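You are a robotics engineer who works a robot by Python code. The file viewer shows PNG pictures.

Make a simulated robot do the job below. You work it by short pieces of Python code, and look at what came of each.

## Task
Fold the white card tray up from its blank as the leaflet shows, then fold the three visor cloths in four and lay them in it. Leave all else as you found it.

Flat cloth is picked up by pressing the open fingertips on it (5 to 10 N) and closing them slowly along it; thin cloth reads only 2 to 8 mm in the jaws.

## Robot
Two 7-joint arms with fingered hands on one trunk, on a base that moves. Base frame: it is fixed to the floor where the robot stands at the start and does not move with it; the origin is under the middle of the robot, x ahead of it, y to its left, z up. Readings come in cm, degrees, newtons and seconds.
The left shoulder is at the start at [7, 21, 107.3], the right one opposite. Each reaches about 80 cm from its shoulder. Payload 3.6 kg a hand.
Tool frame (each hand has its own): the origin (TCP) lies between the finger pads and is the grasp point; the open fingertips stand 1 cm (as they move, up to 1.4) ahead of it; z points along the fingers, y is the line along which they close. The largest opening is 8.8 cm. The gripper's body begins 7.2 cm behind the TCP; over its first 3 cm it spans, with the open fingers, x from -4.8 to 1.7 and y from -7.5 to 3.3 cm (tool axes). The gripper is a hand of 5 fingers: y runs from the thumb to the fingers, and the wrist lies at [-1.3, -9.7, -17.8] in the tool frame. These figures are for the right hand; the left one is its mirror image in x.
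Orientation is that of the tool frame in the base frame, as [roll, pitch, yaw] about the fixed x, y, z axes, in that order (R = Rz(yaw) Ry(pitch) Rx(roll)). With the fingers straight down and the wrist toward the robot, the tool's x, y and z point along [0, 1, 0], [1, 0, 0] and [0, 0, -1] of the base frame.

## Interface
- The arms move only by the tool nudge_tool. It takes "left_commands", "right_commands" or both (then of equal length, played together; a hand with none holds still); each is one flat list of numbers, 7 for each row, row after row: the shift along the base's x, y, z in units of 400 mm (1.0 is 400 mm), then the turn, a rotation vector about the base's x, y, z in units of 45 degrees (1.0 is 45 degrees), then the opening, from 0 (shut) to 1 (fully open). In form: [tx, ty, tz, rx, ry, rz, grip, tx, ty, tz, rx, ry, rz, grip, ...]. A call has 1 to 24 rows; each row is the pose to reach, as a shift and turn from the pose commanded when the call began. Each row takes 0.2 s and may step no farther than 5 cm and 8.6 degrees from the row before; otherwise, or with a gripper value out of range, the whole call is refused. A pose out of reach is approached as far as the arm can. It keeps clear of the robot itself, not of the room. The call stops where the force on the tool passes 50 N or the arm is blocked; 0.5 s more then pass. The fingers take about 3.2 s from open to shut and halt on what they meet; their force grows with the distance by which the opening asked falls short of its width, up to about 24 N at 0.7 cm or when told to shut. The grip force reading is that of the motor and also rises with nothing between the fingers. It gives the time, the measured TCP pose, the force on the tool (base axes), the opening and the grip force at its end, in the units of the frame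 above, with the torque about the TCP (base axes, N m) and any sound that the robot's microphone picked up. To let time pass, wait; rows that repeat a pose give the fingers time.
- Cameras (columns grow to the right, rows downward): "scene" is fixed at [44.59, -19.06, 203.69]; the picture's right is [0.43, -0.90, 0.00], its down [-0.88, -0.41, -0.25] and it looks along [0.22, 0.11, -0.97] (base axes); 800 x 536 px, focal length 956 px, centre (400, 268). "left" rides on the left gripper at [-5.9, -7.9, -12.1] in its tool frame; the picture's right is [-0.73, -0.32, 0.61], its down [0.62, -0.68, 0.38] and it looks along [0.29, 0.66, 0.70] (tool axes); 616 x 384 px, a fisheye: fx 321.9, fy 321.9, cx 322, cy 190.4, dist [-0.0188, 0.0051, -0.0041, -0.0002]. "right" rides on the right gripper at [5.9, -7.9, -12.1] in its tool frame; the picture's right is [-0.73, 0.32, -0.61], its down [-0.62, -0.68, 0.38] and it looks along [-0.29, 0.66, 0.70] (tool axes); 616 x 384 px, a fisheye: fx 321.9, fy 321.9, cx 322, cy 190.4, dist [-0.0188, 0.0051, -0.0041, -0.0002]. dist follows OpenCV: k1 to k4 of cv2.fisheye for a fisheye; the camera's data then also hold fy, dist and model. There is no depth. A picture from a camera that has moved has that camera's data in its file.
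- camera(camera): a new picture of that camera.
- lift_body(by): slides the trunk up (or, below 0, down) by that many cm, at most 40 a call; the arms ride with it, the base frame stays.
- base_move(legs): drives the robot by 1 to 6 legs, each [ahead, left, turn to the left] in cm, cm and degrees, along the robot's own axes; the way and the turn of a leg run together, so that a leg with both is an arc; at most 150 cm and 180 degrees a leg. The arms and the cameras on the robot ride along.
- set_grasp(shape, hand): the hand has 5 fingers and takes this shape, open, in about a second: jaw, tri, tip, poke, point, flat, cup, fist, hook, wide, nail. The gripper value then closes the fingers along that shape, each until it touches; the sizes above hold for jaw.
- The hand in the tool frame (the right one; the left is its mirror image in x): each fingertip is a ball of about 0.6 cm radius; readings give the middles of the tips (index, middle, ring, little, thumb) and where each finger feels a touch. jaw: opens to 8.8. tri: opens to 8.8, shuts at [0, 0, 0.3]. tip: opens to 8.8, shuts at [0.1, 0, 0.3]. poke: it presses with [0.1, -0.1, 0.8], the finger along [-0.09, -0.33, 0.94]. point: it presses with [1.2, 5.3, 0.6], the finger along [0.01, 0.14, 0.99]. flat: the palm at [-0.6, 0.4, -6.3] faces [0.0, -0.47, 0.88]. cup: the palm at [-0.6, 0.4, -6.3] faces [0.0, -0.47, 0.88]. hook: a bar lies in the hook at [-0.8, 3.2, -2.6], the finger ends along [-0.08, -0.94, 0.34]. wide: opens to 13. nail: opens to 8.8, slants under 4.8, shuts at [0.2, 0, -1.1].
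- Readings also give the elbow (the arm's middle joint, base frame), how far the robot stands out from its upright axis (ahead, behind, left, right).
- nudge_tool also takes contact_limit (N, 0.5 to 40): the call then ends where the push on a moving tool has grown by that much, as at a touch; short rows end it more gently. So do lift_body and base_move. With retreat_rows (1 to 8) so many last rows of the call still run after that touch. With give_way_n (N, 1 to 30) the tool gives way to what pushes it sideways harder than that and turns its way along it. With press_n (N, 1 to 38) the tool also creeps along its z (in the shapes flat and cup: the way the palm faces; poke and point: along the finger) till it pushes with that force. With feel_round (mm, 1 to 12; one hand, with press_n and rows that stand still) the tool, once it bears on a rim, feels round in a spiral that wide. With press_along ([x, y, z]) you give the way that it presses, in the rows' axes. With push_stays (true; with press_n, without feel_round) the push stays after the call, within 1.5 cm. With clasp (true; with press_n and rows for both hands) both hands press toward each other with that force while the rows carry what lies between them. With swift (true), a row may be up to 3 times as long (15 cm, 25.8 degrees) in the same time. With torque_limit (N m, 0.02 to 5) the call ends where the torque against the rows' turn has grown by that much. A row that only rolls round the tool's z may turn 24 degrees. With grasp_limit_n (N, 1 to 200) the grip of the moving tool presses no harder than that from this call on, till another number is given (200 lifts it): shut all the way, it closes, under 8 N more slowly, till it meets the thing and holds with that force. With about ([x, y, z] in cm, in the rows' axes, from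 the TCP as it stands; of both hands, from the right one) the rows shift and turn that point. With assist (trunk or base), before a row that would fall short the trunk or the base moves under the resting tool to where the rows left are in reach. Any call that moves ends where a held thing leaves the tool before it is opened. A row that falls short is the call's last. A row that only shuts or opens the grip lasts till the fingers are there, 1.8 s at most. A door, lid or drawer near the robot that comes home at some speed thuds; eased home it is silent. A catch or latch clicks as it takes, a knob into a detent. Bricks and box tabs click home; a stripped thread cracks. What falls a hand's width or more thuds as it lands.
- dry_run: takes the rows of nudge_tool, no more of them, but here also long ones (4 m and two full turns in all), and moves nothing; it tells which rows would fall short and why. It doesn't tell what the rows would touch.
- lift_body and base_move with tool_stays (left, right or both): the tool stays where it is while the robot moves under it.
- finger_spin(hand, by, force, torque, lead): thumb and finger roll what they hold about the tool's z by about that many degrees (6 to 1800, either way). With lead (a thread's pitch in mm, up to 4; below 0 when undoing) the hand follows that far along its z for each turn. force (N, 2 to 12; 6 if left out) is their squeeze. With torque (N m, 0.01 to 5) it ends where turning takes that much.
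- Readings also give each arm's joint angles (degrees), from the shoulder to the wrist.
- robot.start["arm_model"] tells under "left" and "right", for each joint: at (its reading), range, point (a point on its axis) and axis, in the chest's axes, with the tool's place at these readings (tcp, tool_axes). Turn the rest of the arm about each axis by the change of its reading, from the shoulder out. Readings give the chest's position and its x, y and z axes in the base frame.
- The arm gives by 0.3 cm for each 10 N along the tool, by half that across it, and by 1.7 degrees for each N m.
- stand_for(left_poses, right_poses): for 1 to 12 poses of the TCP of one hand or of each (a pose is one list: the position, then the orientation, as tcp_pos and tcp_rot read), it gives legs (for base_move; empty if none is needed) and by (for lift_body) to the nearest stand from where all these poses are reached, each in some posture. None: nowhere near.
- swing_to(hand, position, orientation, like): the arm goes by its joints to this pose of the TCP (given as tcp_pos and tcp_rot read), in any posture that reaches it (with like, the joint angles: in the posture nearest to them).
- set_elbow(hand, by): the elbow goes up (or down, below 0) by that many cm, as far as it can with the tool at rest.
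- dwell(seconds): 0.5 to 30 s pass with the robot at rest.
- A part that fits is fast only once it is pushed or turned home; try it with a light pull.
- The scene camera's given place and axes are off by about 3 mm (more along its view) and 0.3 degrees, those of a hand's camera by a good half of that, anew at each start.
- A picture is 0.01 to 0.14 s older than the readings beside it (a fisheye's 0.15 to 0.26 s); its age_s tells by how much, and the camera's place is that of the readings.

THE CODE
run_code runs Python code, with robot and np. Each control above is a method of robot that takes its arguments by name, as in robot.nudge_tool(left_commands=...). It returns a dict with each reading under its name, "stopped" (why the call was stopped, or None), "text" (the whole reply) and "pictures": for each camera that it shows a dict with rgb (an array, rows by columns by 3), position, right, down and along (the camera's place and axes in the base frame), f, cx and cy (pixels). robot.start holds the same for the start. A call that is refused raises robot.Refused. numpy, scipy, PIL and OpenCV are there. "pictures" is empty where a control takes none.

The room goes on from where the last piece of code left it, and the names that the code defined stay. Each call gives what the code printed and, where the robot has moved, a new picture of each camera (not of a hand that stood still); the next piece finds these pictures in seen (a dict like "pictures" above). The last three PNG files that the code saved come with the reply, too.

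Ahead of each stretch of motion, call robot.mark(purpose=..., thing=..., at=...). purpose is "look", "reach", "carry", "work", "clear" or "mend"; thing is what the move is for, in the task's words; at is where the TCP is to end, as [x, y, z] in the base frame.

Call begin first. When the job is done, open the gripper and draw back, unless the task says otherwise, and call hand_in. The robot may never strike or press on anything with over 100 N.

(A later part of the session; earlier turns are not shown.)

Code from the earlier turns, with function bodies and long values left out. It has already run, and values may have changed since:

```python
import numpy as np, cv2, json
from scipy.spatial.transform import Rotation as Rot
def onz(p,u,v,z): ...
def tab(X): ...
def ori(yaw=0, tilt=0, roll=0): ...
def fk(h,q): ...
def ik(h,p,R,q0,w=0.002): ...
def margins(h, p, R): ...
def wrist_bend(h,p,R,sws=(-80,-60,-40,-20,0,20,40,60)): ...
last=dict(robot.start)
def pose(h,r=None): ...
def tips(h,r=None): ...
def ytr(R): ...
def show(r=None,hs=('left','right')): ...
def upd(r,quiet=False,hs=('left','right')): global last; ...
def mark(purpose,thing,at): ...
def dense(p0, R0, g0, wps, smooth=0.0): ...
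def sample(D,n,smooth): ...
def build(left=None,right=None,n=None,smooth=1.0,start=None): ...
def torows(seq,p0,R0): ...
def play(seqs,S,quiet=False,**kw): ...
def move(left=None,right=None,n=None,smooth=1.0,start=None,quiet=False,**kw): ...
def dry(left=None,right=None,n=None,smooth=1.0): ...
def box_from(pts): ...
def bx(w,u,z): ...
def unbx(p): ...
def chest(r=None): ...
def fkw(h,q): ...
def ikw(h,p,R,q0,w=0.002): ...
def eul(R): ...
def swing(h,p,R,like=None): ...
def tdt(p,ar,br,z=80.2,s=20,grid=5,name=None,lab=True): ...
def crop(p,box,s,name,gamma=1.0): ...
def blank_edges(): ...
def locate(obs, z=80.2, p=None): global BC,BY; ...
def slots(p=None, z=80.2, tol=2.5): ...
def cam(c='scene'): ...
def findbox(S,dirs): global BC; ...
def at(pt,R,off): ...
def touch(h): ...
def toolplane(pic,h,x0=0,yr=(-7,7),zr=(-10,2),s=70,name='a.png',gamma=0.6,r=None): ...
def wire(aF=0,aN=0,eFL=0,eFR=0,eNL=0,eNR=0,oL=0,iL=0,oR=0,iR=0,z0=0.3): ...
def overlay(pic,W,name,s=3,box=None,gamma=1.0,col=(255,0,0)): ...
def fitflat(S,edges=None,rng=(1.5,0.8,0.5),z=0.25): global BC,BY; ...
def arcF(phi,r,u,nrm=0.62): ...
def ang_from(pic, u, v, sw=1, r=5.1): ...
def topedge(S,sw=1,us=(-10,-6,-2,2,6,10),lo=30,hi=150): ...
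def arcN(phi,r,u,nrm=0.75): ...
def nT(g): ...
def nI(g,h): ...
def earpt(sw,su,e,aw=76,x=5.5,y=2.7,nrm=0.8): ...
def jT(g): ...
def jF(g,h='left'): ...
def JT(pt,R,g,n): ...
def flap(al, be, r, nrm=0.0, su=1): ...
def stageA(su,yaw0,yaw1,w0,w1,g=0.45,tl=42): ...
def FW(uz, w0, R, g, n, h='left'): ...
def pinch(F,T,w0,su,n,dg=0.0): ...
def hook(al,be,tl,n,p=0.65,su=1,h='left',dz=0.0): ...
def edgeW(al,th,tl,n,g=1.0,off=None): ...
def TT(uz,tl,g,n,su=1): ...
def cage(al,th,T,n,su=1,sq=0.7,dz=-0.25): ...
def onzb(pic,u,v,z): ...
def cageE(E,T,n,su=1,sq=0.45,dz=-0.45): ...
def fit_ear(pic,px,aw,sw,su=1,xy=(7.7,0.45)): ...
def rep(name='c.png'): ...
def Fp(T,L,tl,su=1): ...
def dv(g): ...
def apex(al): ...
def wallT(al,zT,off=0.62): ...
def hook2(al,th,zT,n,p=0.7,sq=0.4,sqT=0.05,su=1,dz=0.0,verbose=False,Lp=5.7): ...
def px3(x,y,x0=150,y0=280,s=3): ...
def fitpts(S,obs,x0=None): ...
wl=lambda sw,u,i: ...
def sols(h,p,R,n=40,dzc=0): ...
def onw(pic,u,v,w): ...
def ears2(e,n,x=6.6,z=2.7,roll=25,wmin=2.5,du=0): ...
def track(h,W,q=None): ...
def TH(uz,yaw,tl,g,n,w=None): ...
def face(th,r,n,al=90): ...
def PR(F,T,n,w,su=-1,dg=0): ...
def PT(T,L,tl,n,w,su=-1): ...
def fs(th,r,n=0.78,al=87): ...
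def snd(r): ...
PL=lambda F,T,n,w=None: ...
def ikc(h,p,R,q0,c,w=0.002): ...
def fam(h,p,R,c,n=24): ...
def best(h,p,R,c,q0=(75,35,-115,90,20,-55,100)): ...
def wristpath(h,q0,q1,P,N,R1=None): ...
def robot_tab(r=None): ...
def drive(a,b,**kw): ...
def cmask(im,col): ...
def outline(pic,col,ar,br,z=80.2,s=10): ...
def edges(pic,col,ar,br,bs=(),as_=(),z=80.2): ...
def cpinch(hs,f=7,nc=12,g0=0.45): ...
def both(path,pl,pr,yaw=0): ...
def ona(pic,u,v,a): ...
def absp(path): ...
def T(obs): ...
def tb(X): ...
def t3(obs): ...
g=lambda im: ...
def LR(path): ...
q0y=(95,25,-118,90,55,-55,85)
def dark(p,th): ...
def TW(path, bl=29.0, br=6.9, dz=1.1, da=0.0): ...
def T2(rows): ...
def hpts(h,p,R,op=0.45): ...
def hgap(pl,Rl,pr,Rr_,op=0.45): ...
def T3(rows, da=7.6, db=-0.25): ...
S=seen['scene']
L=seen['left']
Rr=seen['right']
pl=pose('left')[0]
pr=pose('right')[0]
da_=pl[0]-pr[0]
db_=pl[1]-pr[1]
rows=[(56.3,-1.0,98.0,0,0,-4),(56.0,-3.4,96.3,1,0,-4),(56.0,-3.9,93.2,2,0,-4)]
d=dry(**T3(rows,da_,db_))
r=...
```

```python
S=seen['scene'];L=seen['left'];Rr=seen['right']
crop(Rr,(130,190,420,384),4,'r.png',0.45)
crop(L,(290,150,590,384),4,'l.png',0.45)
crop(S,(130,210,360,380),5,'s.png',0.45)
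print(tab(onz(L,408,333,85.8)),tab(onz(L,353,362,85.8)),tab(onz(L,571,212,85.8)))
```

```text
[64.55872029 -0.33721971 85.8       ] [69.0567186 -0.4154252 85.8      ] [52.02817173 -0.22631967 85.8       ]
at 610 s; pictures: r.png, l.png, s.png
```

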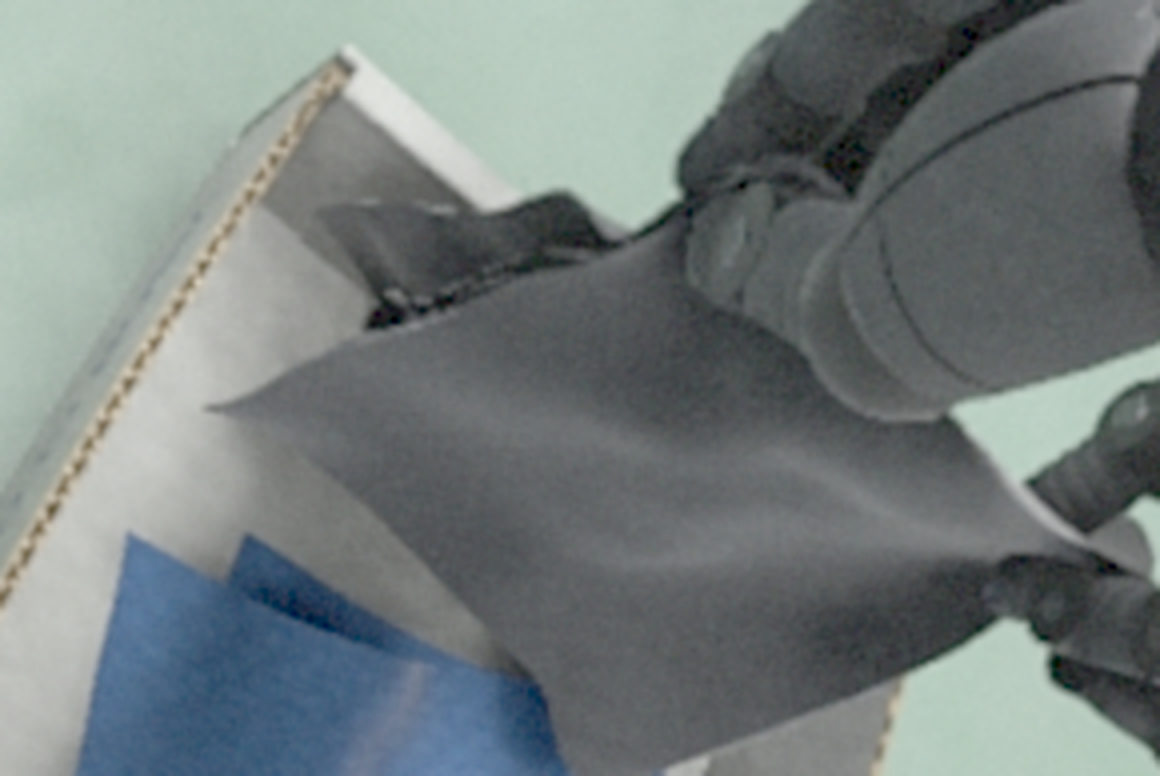

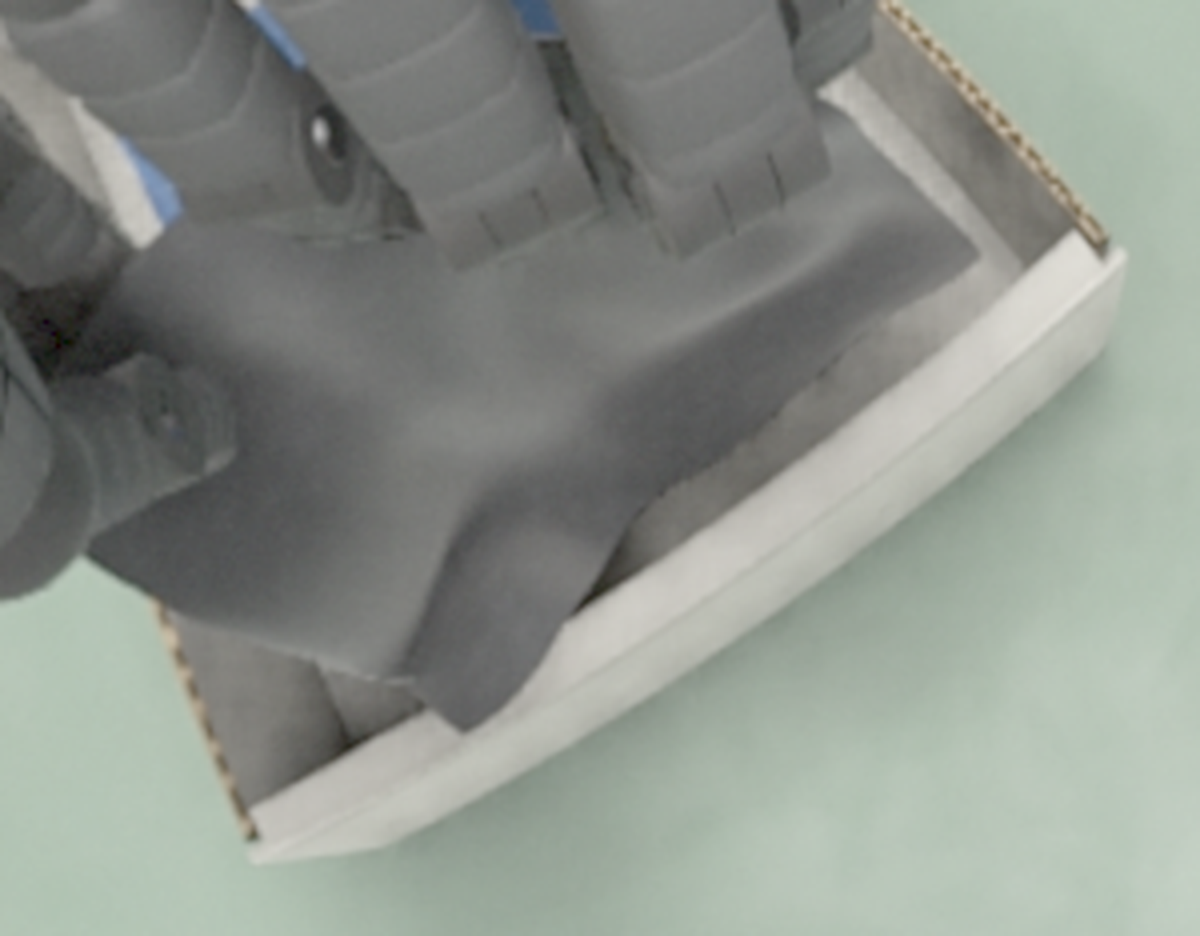

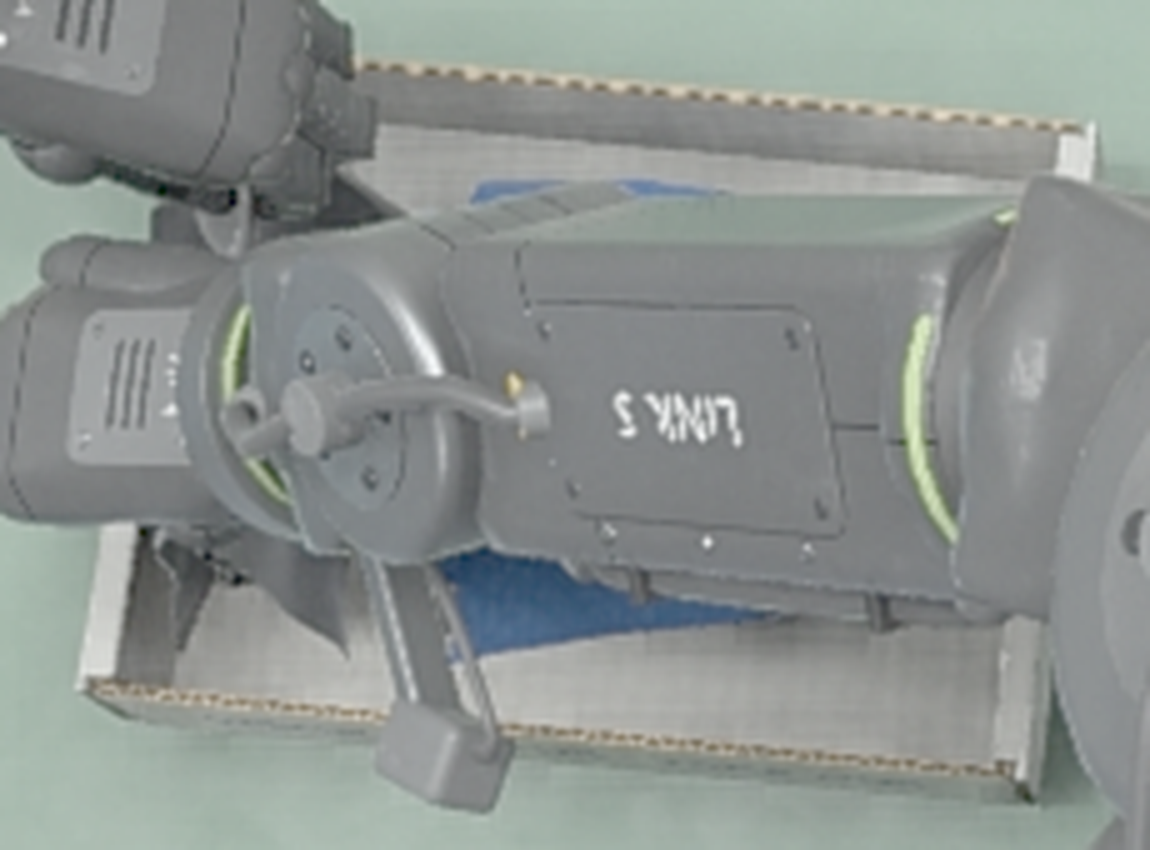

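```python
rows=[(56.0,-5.2,91.9,4,0,-3),(56.0,-8.6,90.7,8,0,-5),(56.0,-11.3,88.8,12,0,-4)]
d=dry(**T3(rows,da_,db_))
if d['text'].startswith('every'):
    r=move(**T3(rows,da_,db_))
S=cam('scene');L=cam('left');Rr=cam('right')
crop(Rr,(100,150,420,384),3.5,'r.png',0.45)
crop(L,(290,150,616,384),3.5,'l.png',0.45)
crop(S,(130,210,360,380),5,'s.png',0.45)
```

```text
12 rows: every row is in reach
left fingertips at the last pose, as now bent (base frame): [[63.8, 10.8, 88.3], [64.7, 11.3, 88.4], [66.0, 12.1, 88.7], [67.3, 12.1, 89.7], [63.4, 11.9, 88.7]]
right fingertips at the last pose, as now bent (base frame): [[55.8, 9.9, 88.6], [57.2, 10.3, 88.7], [58.5, 10.2, 88.9], [59.6, 10.3, 90.1], [56.6, 9.2, 88.8]]
t 613.8 stopped None | robot [13.69, 0.4, 20.8] chest z 121.67
  * left joints allow a turn about the tool's z of [40.0, -20.0]
  * right joints allow a turn about the tool's z of [150.0, -80.0]
  left [ 63.62 -11.56  88.74] [-90.2 -10.8  -0.1] F [-1.7  0.4 -0.3] w 0.47 gf 23.9 elb [ 51.  15. 124.] q [97, 2, -129, 74, -48, 34, 136]
  right [ 56.04 -11.37  88.77] [90.  13.3 -4.8] F [ 0.2 -0.2 -0.3] w 0.19 gf 23.8 elb [ 44. -45. 121.] q [94, 44, -130, 109, -32, 14, 94]
at 614 s; pictures: scene, right, left, r.png, l.png, s.png
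```

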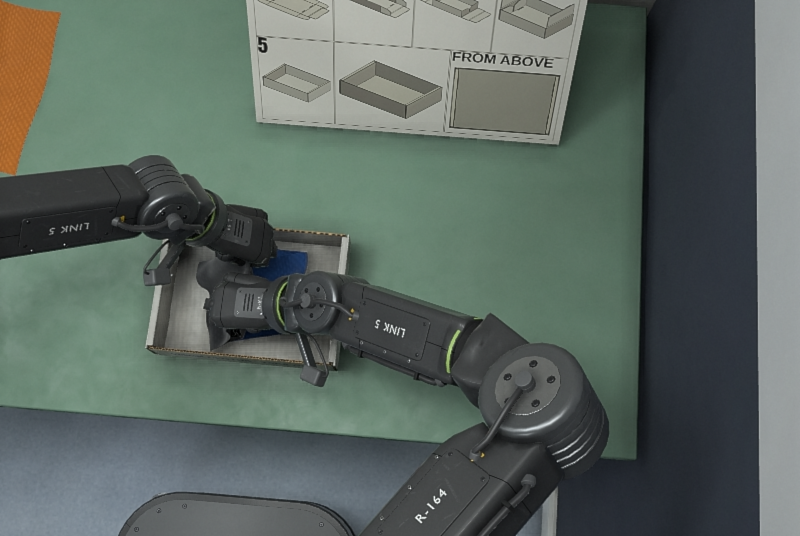

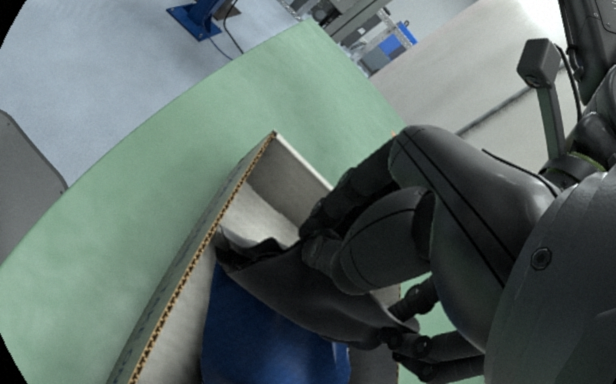

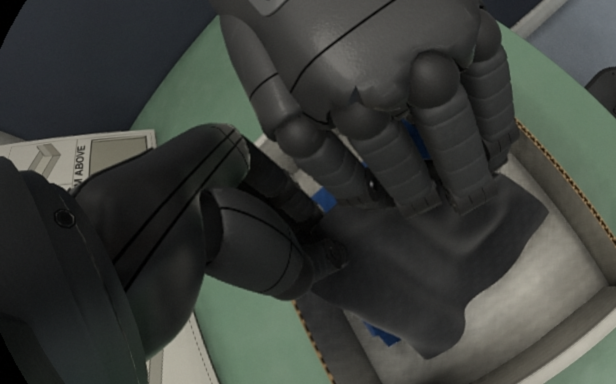

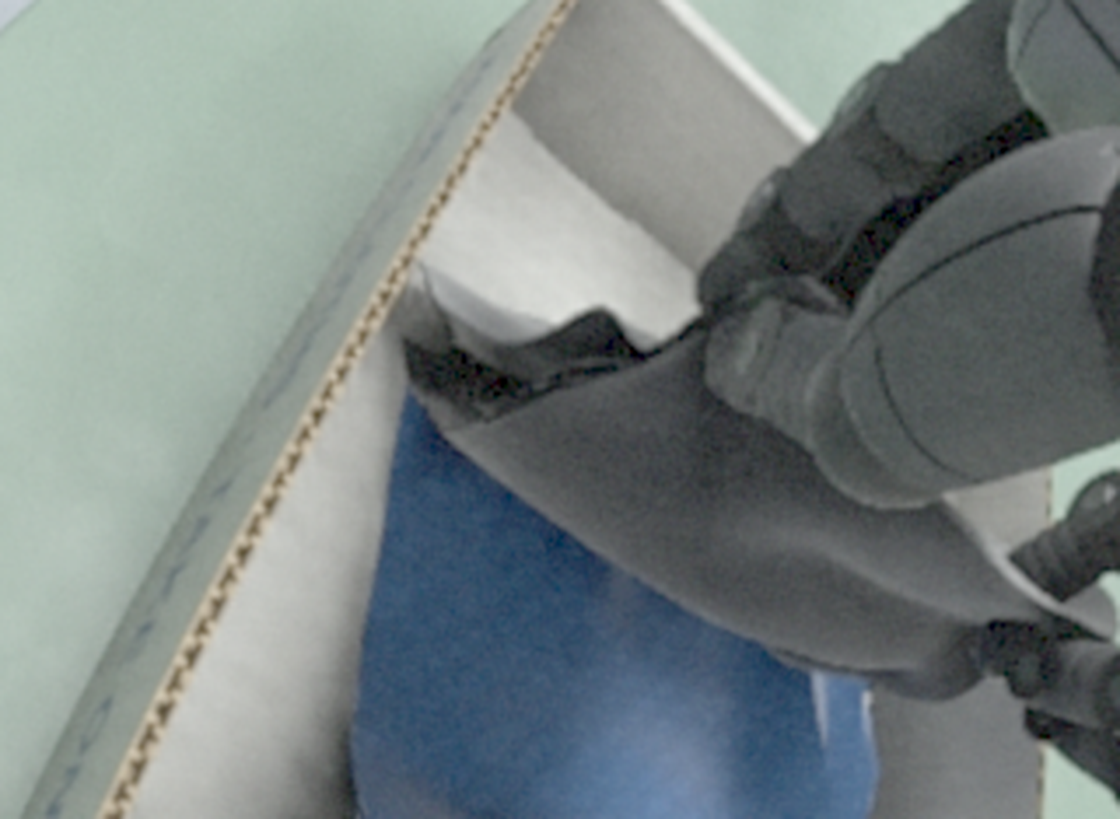

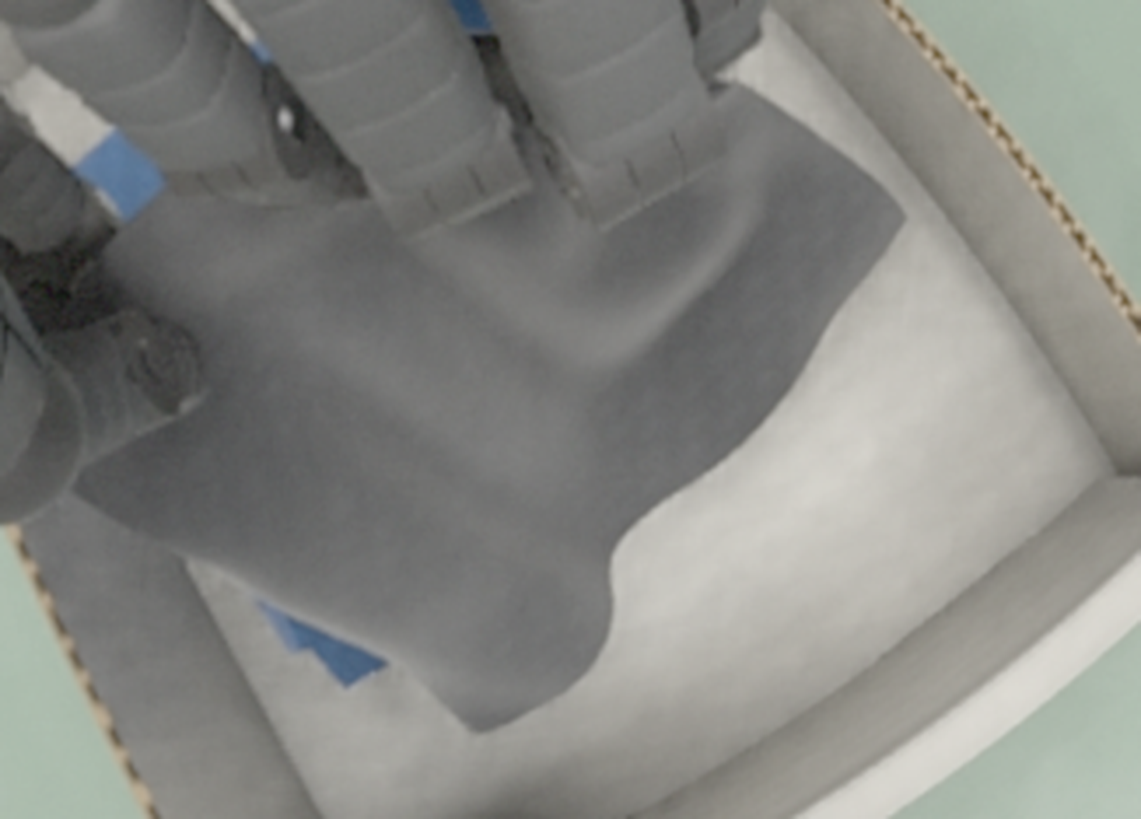

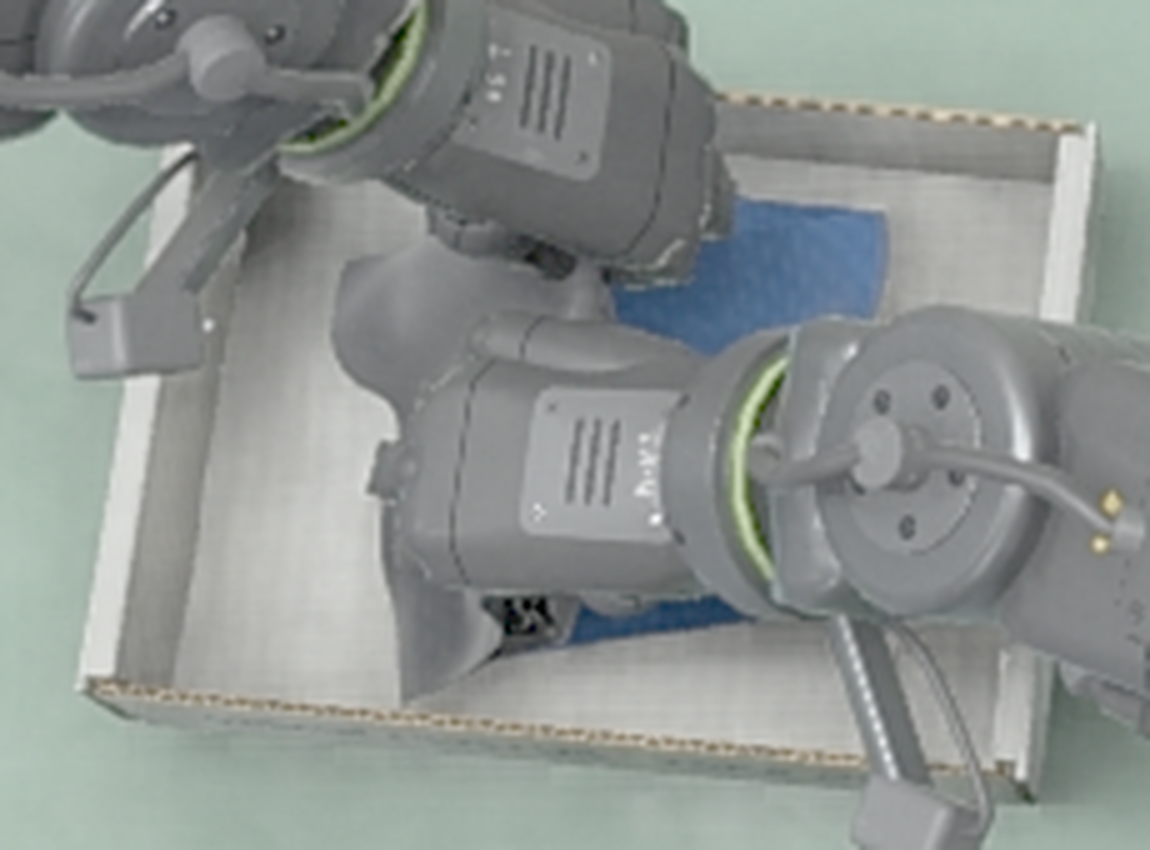

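```python
print(t3([(L,548.5,211.5),(S,210.3,350.5)]),t3([(L,548.5,211.5),(Rr,220,225)]))
print(t3([(L,427.5,359),(S,199,263)]))
print(t3([(L,465,310),(S,200,283)]))
print(t3([(Rr,227,273),(S,240,338)]))
print(tab(onz(L,389,346,80.8)))
```

```text
(array([53.18, -7.42, 81.5 ]), [0.05, 0.05]) (array([53.24, -7.43, 81.47]), [0.11, 0.11])
(array([64.83, -4.28, 80.96]), [0.04, 0.04])
(array([60.6 , -5.93, 86.19]), [0.36, 0.36])
(array([ 54.85, -11.29,  82.86]), [0.08, 0.08])
[66.85702046 -6.42442278 80.8       ]
at 614 s; pictures: none, as the robot has not moved
```

```python
rows=[(56.0,-13.8,86.3,18,0,-4),(56.1,-15.7,84.2,23,0,-4)]
d=dry(**T3(rows,da_,db_))
if d['text'].startswith('every'):
    r=move(**T3(rows,da_,db_))
S=cam('scene');L=cam('left');Rr=cam('right')
crop(Rr,(100,150,420,384),3.5,'r.png',0.45)
crop(L,(290,150,616,384),3.5,'l.png',0.45)
crop(S,(130,210,360,380),5,'s.png',0.45)
for h in('left','right'): print(np.round(tips(h),2).tolist())
```

```text
8 rows: every row is in reach
left fingertips at the last pose, as now bent (base frame): [[65.4, 6.8, 83.6], [66.3, 7.3, 83.8], [67.6, 8.0, 84.1], [68.9, 7.9, 85.0], [65.0, 7.8, 84.2]]
right fingertips at the last pose, as now bent (base frame): [[57.4, 5.9, 84.2], [58.8, 6.3, 84.3], [60.1, 6.1, 84.4], [61.3, 6.0, 85.5], [58.2, 5.2, 84.2]]
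t 616.0 stopped None | robot [13.69, 0.4, 20.8] chest z 121.68
  * left joints allow a turn about the tool's z of [20.0, -20.0]
  * right joints allow a turn about the tool's z of [170.0, -80.0]
  left [ 63.74 -15.96  84.27] [-89.9 -21.4   0.4] F [-2.1  0.6 -0.6] w 0.47 gf 23.9 elb [ 49.   8. 118.] q [85, -11, -124, 52, -63, 48, 145]
  right [ 56.11 -15.65  84.21] [89.8 24.7 -5.3] F [ 0.5 -0.5  0.4] w 0.19 gf 23.8 elb [ 38. -49. 113.] q [65, 55, -105, 98, -24, 29, 70]
[[63.6, -16.71, 83.69], [64.66, -16.53, 83.78], [66.12, -16.33, 84.13], [67.37, -16.91, 85.0], [63.61, -15.62, 84.42]]
[[55.84, -14.67, 84.35], [57.18, -14.83, 84.36], [58.36, -15.44, 84.38], [59.48, -15.98, 85.57], [56.31, -15.64, 84.16]]
at 616 s; pictures: scene, right, left, r.png, l.png, s.png
```

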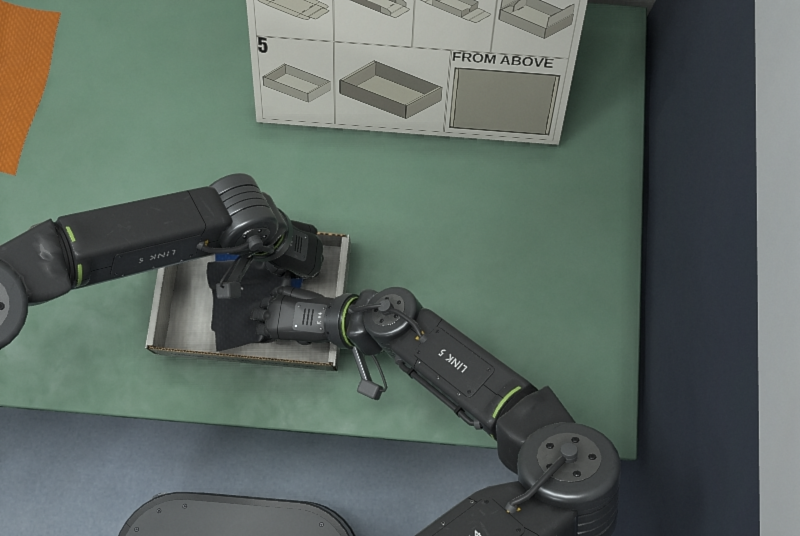

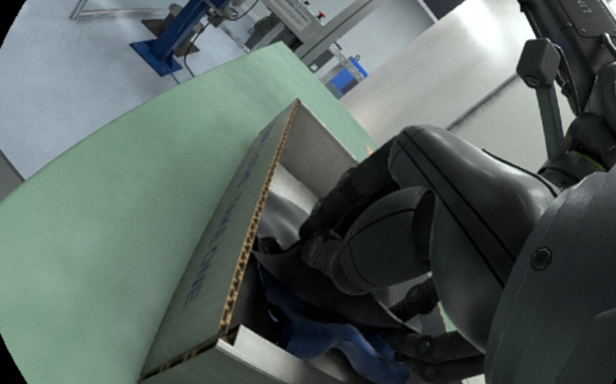

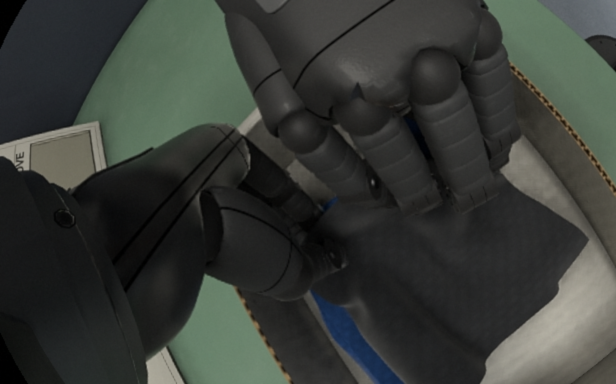

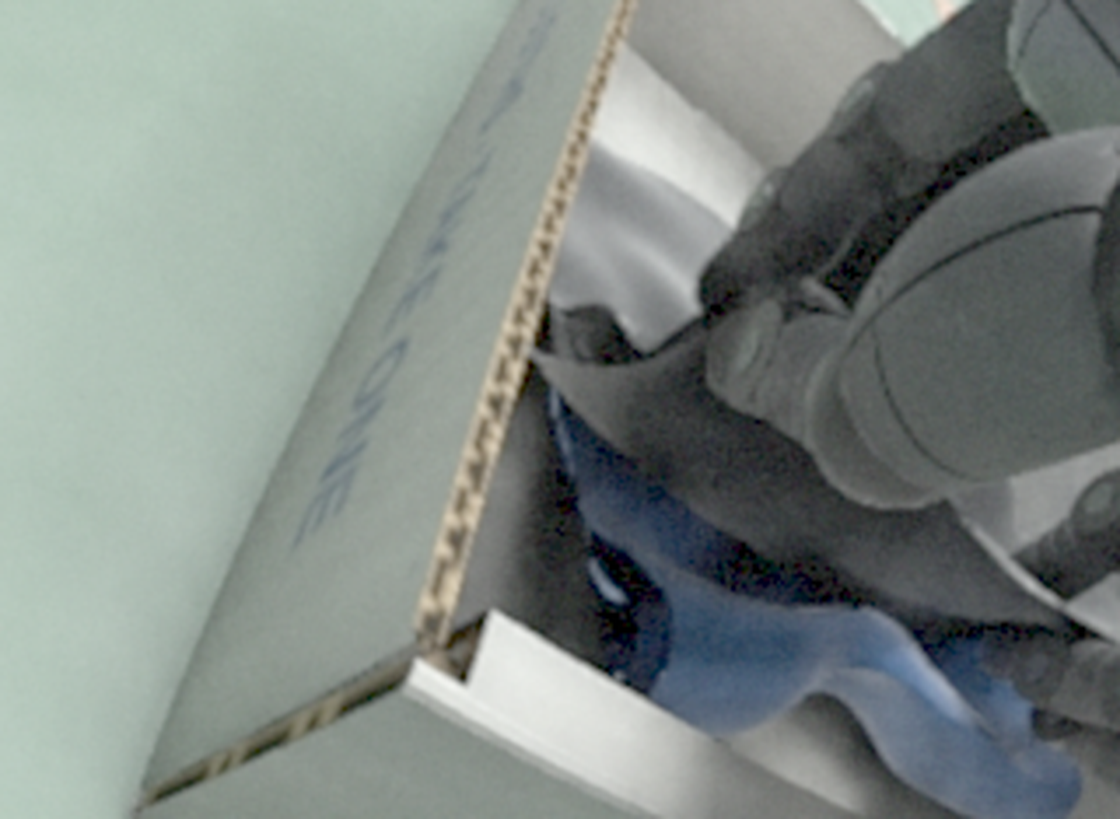

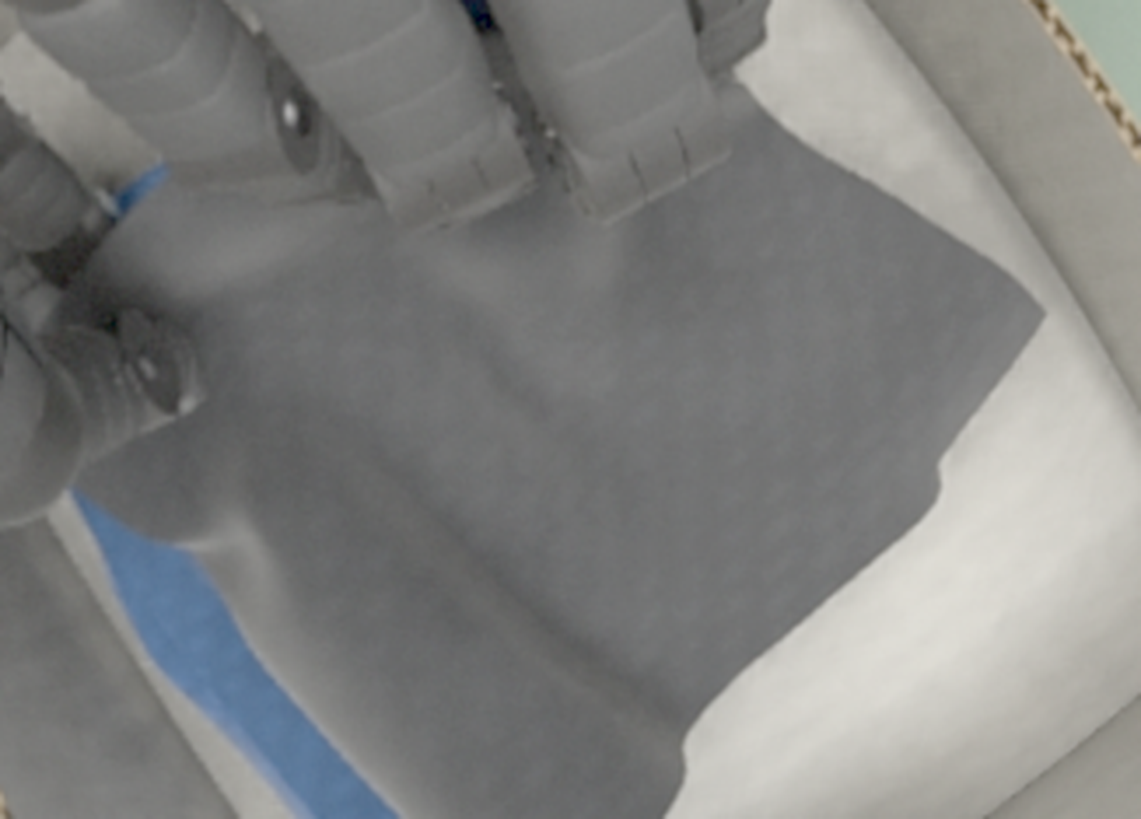

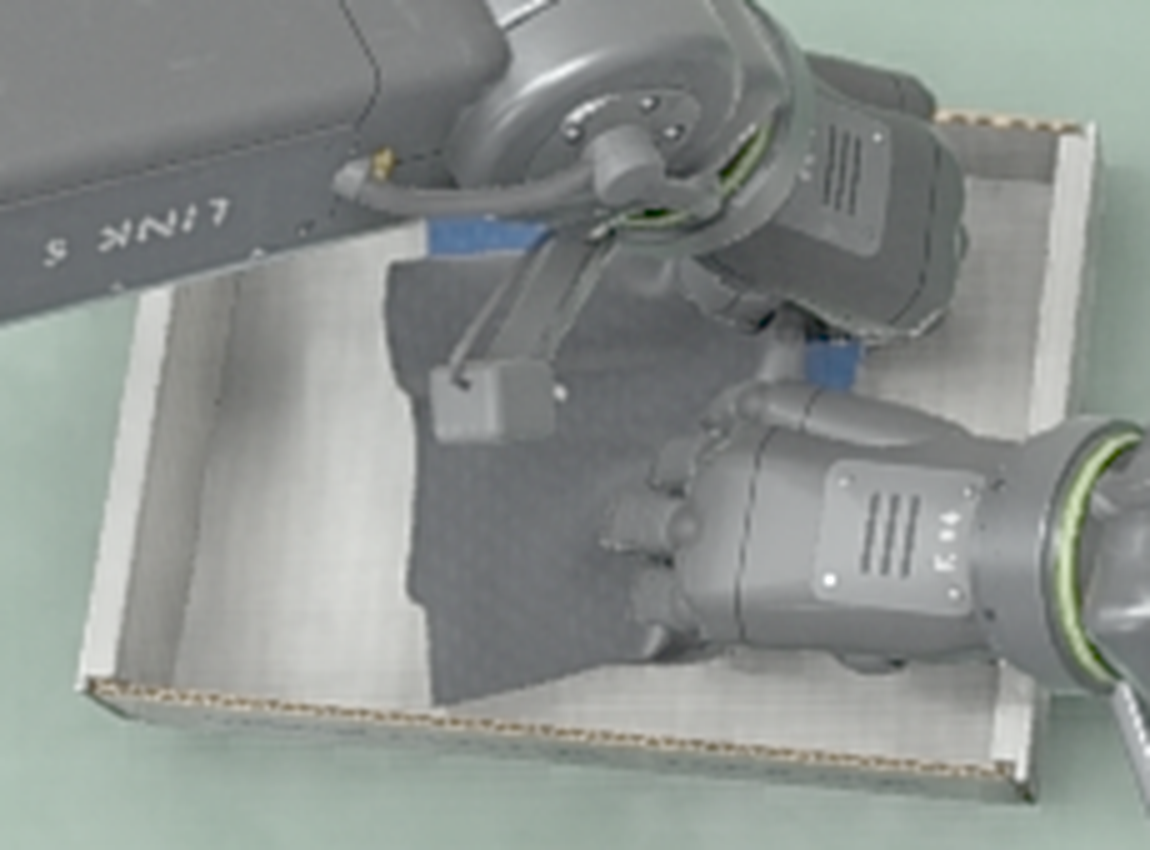

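```python
rows=[(56.1,-15.8,84.15,20,0.15,-3),(56.1,-16.2,84.1,14,0.25,-3),(56.1,-17.8,84.2,5,0.25,-4),(56.1,-19.2,86.4,1,0.3,-3),(56.1,-19.3,90.5,0,0.42,-3)]
d=dry(**T3(rows,da_,db_))
if d['text'].startswith('every'):
    mark('clear','black visor cloth',(56.1,-19.3,90.5))
    r=move(**T3(rows,da_,db_))
S=cam('scene');L=cam('left');Rr=cam('right')
crop(Rr,(100,100,420,384),3.5,'r.png',0.45)
crop(L,(290,150,616,384),3.5,'l.png',0.45)
crop(S,(130,210,360,380),5,'s.png',0.45)
```

```text
16 rows: every row is in reach
left fingertips at the last pose, as now bent (base frame): [[66.7, 3.2, 90.2], [67.5, 3.8, 90.3], [68.8, 4.6, 90.5], [70.0, 4.8, 91.5], [66.2, 4.4, 90.5]]
right fingertips at the last pose, as now bent (base frame): [[58.7, 2.4, 90.2], [60.0, 2.8, 90.3], [61.3, 2.8, 90.6], [62.4, 3.1, 91.8], [59.5, 1.8, 90.5]]
t 619.9 stopped None | robot [13.69, 0.4, 20.8] chest z 121.33
  * left joints allow a turn about the tool's z of [40.0, -10.0]
  * right joints allow a turn about the tool's z of [10.0, -80.0]
  left [ 63.7  -19.56  90.45] [-90.    1.3  -0.2] F [-0.2 -0.2 -1.5] w 3.53 gf 0.2 elb [ 50.  15. 114.] q [77, 3, -96, 66, -78, 46, 144]
  right [ 56.11 -19.3   90.41] [90.2  1.7 -5. ] F [-1.1 -0.7 -0.1] w 3.53 gf 0.0 elb [ 41. -49. 124.] q [104, 52, -134, 113, -56, 25, 116]
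at 620 s; pictures: scene, right, left, r.png, l.png, s.png
```

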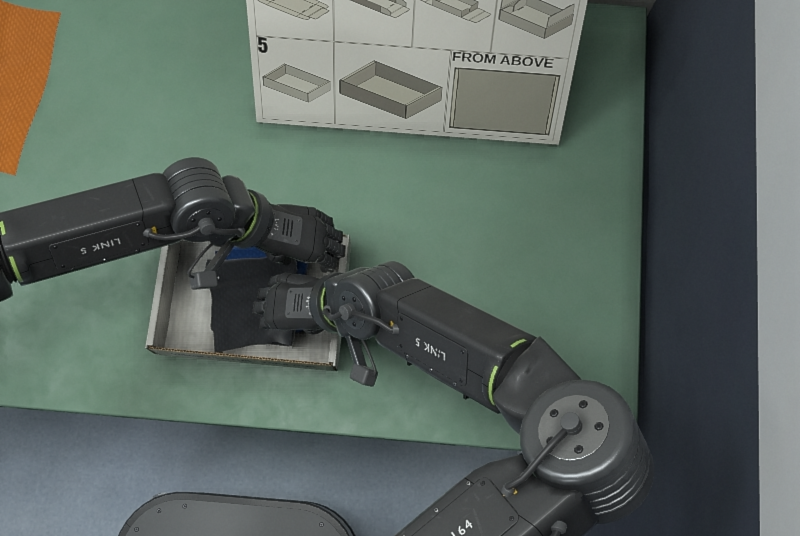

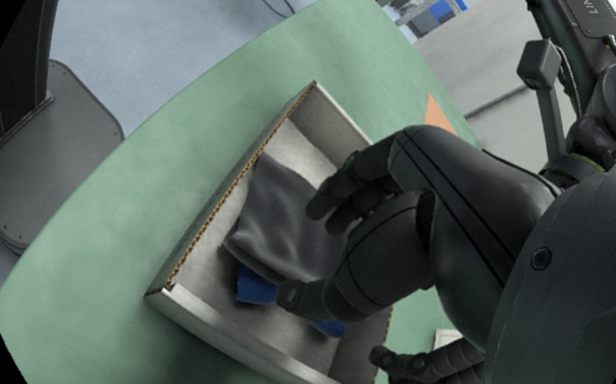

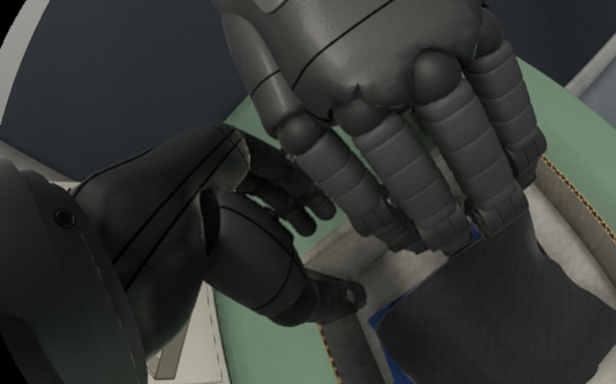

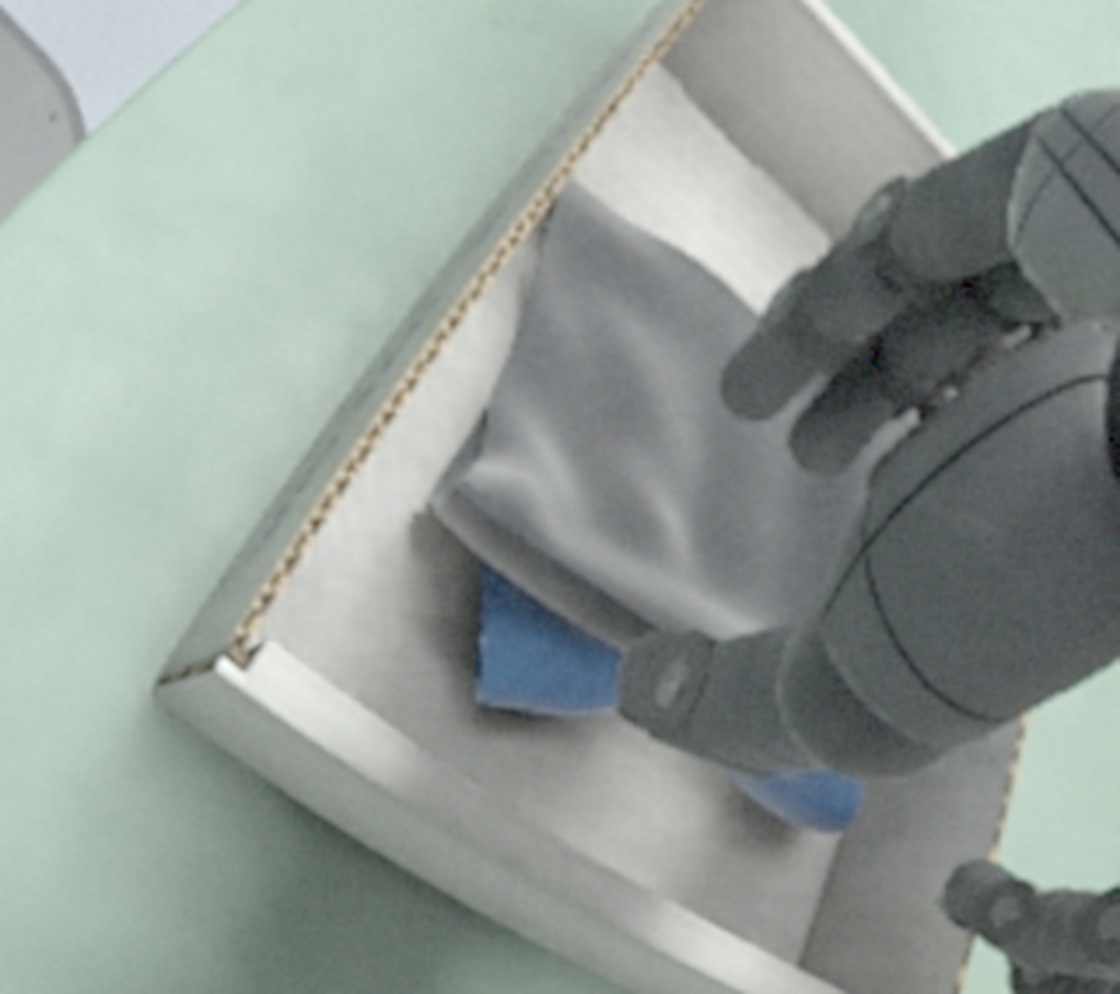

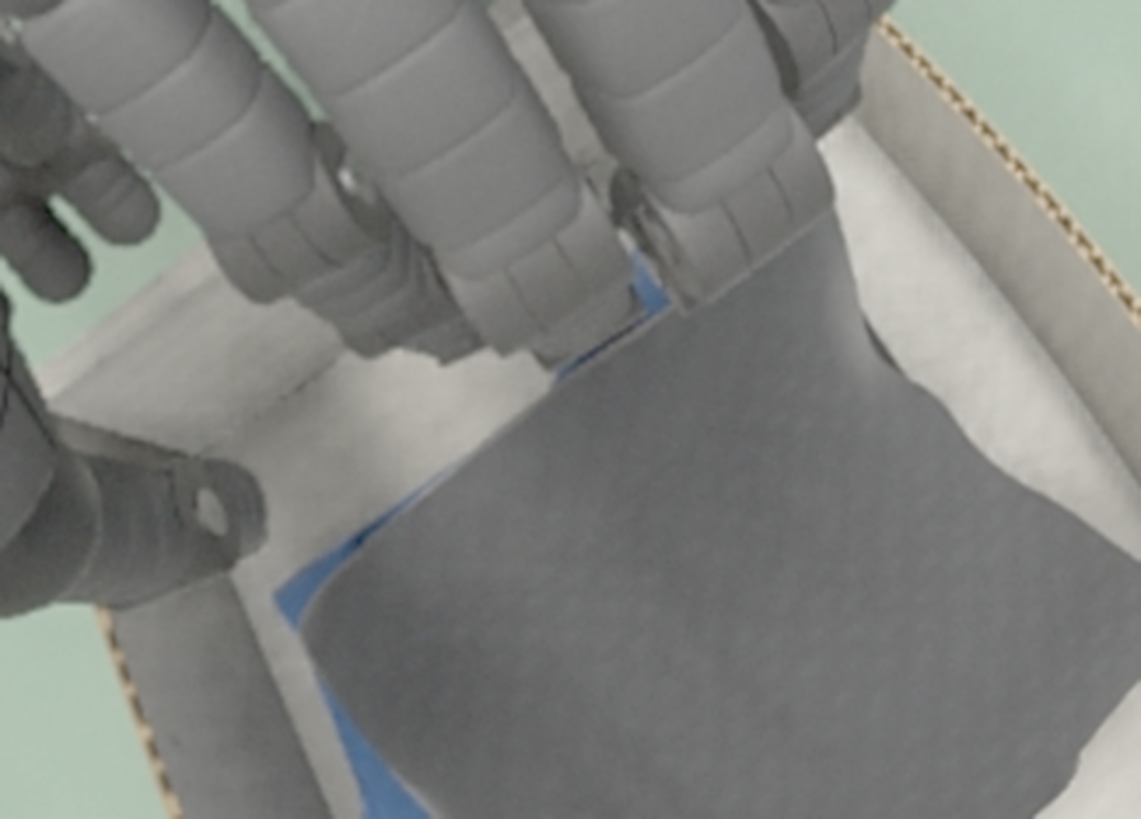

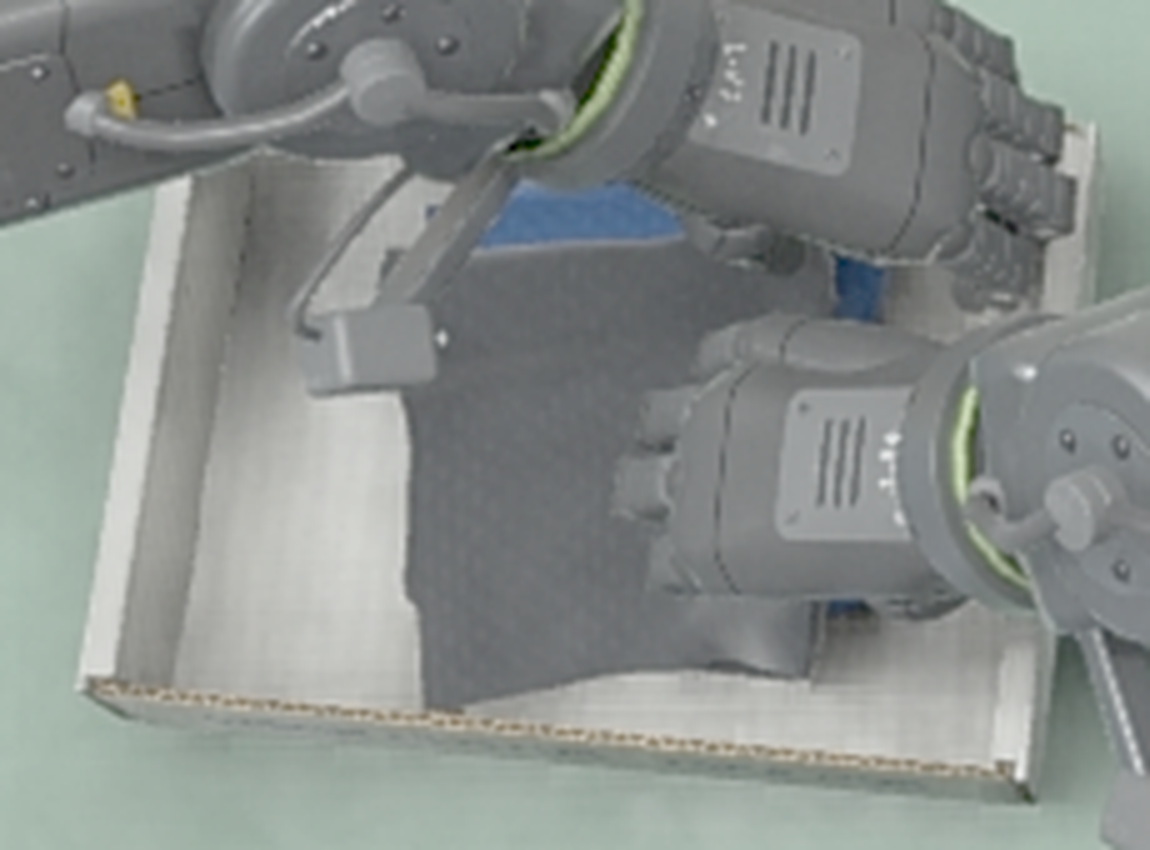

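```python
off=chest()[0][:2]-robot_tab()[0]; print(off,q0y)
for (ra,rb,cz) in [(20,25,121),(22,25,121),(24,25,121),(22,25,116)]:
    c=np.r_[np.array([ra,rb])+off,cz]
    print(ra,rb,cz,best('right',(88.1,24.3,81.1),ori(0),c,q0y),best('left',(89.2,44.2,81.1),ori(0),c,q0y))
c=chest()[0]
pR=np.array([72,-4.8,95.]);pL=np.array([72.5,15.0,95.])
qR=best('right',pR,ori(0),c,q0y)[0];qL=best('left',pL,ori(0),c,q0y)[0]; print(qR,qL)
N=17
wr=wristpath('right',last['right_joint angles'],qR,[pose('right')[0],(57.5,-18,94),(64,-11,96),pR],N,ori(0))
wlf=wristpath('left',last['left_joint angles'],qL,[pose('left')[0],(66,-15,94.5),(70,0,96.5),pL],N,ori(0))
pr_=(pose('right')[1],pose('left')[1])
for a,b in zip(wr,wlf):
    st=[float(np.degrees(Rot.from_matrix(x[1]@y.T).magnitude()).round(1)) for x,y in zip((a,b),pr_)]; pr_=(a[1],b[1])
    print(a[0].round(1),np.round(ytr(a[1])),a[3][3].round(0),'|',b[0].round(1),np.round(ytr(b[1])),b[3][3].round(0),st,hgap(b[0],b[1],a[0],a[1],0.45),hpts('right',a[0],a[1])[0][:,2].min().round(1))
```

```text
[ 0.48310145 -0.36319828] (95, 25, -118, 90, 55, -55, 85)
20 25 121 ([68, -3, -94, 33, 47, -44, 57], 0.0) ([77, 21, -117, 49, 68, -30, 53], 0.0)
22 25 121 ([73, 2, -107, 46, 51, -45, 70], 0.0) ([80, 25, -121, 59, 61, -30, 64], 0.0)
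24 25 121 ([78, 3, -119, 56, 53, -44, 82], 0.0) ([82, 28, -122, 67, 53, -32, 72], 0.0)
22 25 116 ([83, 4, -116, 56, 59, -47, 75], 0.0) ([87, 29, -120, 67, 62, -35, 63], 0.0)
[101, 12, -121, 87, 61, -56, 92] [101, 43, -121, 98, 56, -48, 74]
[ 56.6 -18.9  91.7] [84.  7. -4.] [ 40. -49. 125.] | [ 64.5 -18.   91.8] [-88.   7.  -0.] [ 50.  18. 115.] [8.4, 5.6] (2.2, (9, 19)) 91.0
[ 57.1 -18.4  92.9] [77. 12. -2.] [ 39. -50. 125.] | [ 65.3 -16.5  93.2] [-86.  12.  -1.] [ 50.  20. 116.] [8.2, 5.7] (2.3, (8, 18)) 92.1
[ 57.6 -17.9  94. ] [70. 15. -0.] [ 38. -50. 125.] | [ 66.  -14.9  94.5] [-82.  17.  -2.] [ 50.  23. 117.] [7.8, 5.9] (1.8, (7, 17)) 93.0
[ 58.6 -16.9  94.3] [64. 17.  2.] [ 39. -50. 125.] | [ 66.6 -12.8  94.8] [-78.  20.  -4.] [ 49.  25. 117.] [5.9, 5.9] (1.6, (7, 17)) 93.3
[ 59.5 -15.9  94.6] [58. 18.  4.] [ 40. -49. 125.] | [ 67.1 -10.7  95.1] [-72.  23.  -6.] [ 49.  27. 118.] [5.5, 6.2] (2.4, (7, 17)) 93.5
[ 60.4 -14.8  94.9] [53. 19.  6.] [ 41. -49. 125.] | [67.7 -8.6 95.4] [-65.  25.  -8.] [ 48.  29. 118.] [5.1, 6.4] (3.7, (7, 17)) 93.8
[ 61.4 -13.8  95.2] [48. 19.  8.] [ 41. -48. 125.] | [68.3 -6.5 95.6] [-58.  27. -10.] [ 47.  31. 119.] [4.8, 6.5] (4.9, (7, 12)) 94.1
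[ 62.3 -12.8  95.5] [43. 18.  9.] [ 42. -47. 126.] | [68.8 -4.4 95.9] [-51.  27. -11.] [ 46.  33. 119.] [4.6, 6.6] (5.9, (0, 1)) 94.4
[ 63.3 -11.8  95.8] [39. 17.  9.] [ 43. -46. 126.] | [69.4 -2.2 96.2] [-44.  27. -13.] [ 45.  34. 120.] [4.4, 6.6] (6.6, (7, 7)) 94.7
[ 64.2 -10.8  96. ] [35. 16.  9.] [ 44. -44. 126.] | [70.  -0.1 96.5] [-37.  26. -14.] [ 45.  35. 121.] [4.4, 6.6] (7.5, (0, 0)) 95.0
[ 65.3 -10.   95.8] [30. 14.  8.] [ 46. -43. 127.] | [70.3  2.  96.3] [-31.  23. -14.] [ 44.  36. 121.] [4.8, 6.7] (8.4, (0, 7)) 94.9
[66.4 -9.1 95.7] [26. 12.  8.] [ 47. -41. 127.] | [70.7  4.2 96.1] [-25.  20. -13.] [ 44.  36. 122.] [5.0, 6.7] (9.4, (7, 7)) 94.9
[67.6 -8.2 95.6] [22. 10.  6.] [ 48. -39. 127.] | [71.1  6.3 95.9] [-20.  17. -11.] [ 43.  37. 122.] [5.3, 6.8] (10.5, (22, 22)) 94.8
[68.7 -7.4 95.4] [17.  7.  5.] [ 49. -37. 127.] | [71.4  8.5 95.6] [-15.  13.  -9.] [ 43.  37. 123.] [5.6, 7.0] (8.7, (22, 22)) 94.8
[69.8 -6.5 95.3] [12.  5.  3.] [ 49. -34. 127.] | [71.8 10.7 95.4] [-10.   9.  -6.] [ 43.  36. 124.] [6.0, 7.2] (6.9, (22, 22)) 94.7
[70.9 -5.7 95.1] [6. 3. 1.] [ 50. -32. 126.] | [72.1 12.8 95.2] [-5.  5. -3.] [ 44.  36. 124.] [6.5, 7.5] (5.2, (22, 22)) 94.7
[72.  -4.8 95. ] [-0.  0.  0.] [ 51. -30. 126.] | [72.5 15.  95. ] [-0.  0.  0.] [ 44.  35. 124.] [7.1, 7.8] (3.6, (23, 23)) 94.7
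at 620 s; pictures: none, as the robot has not moved
```

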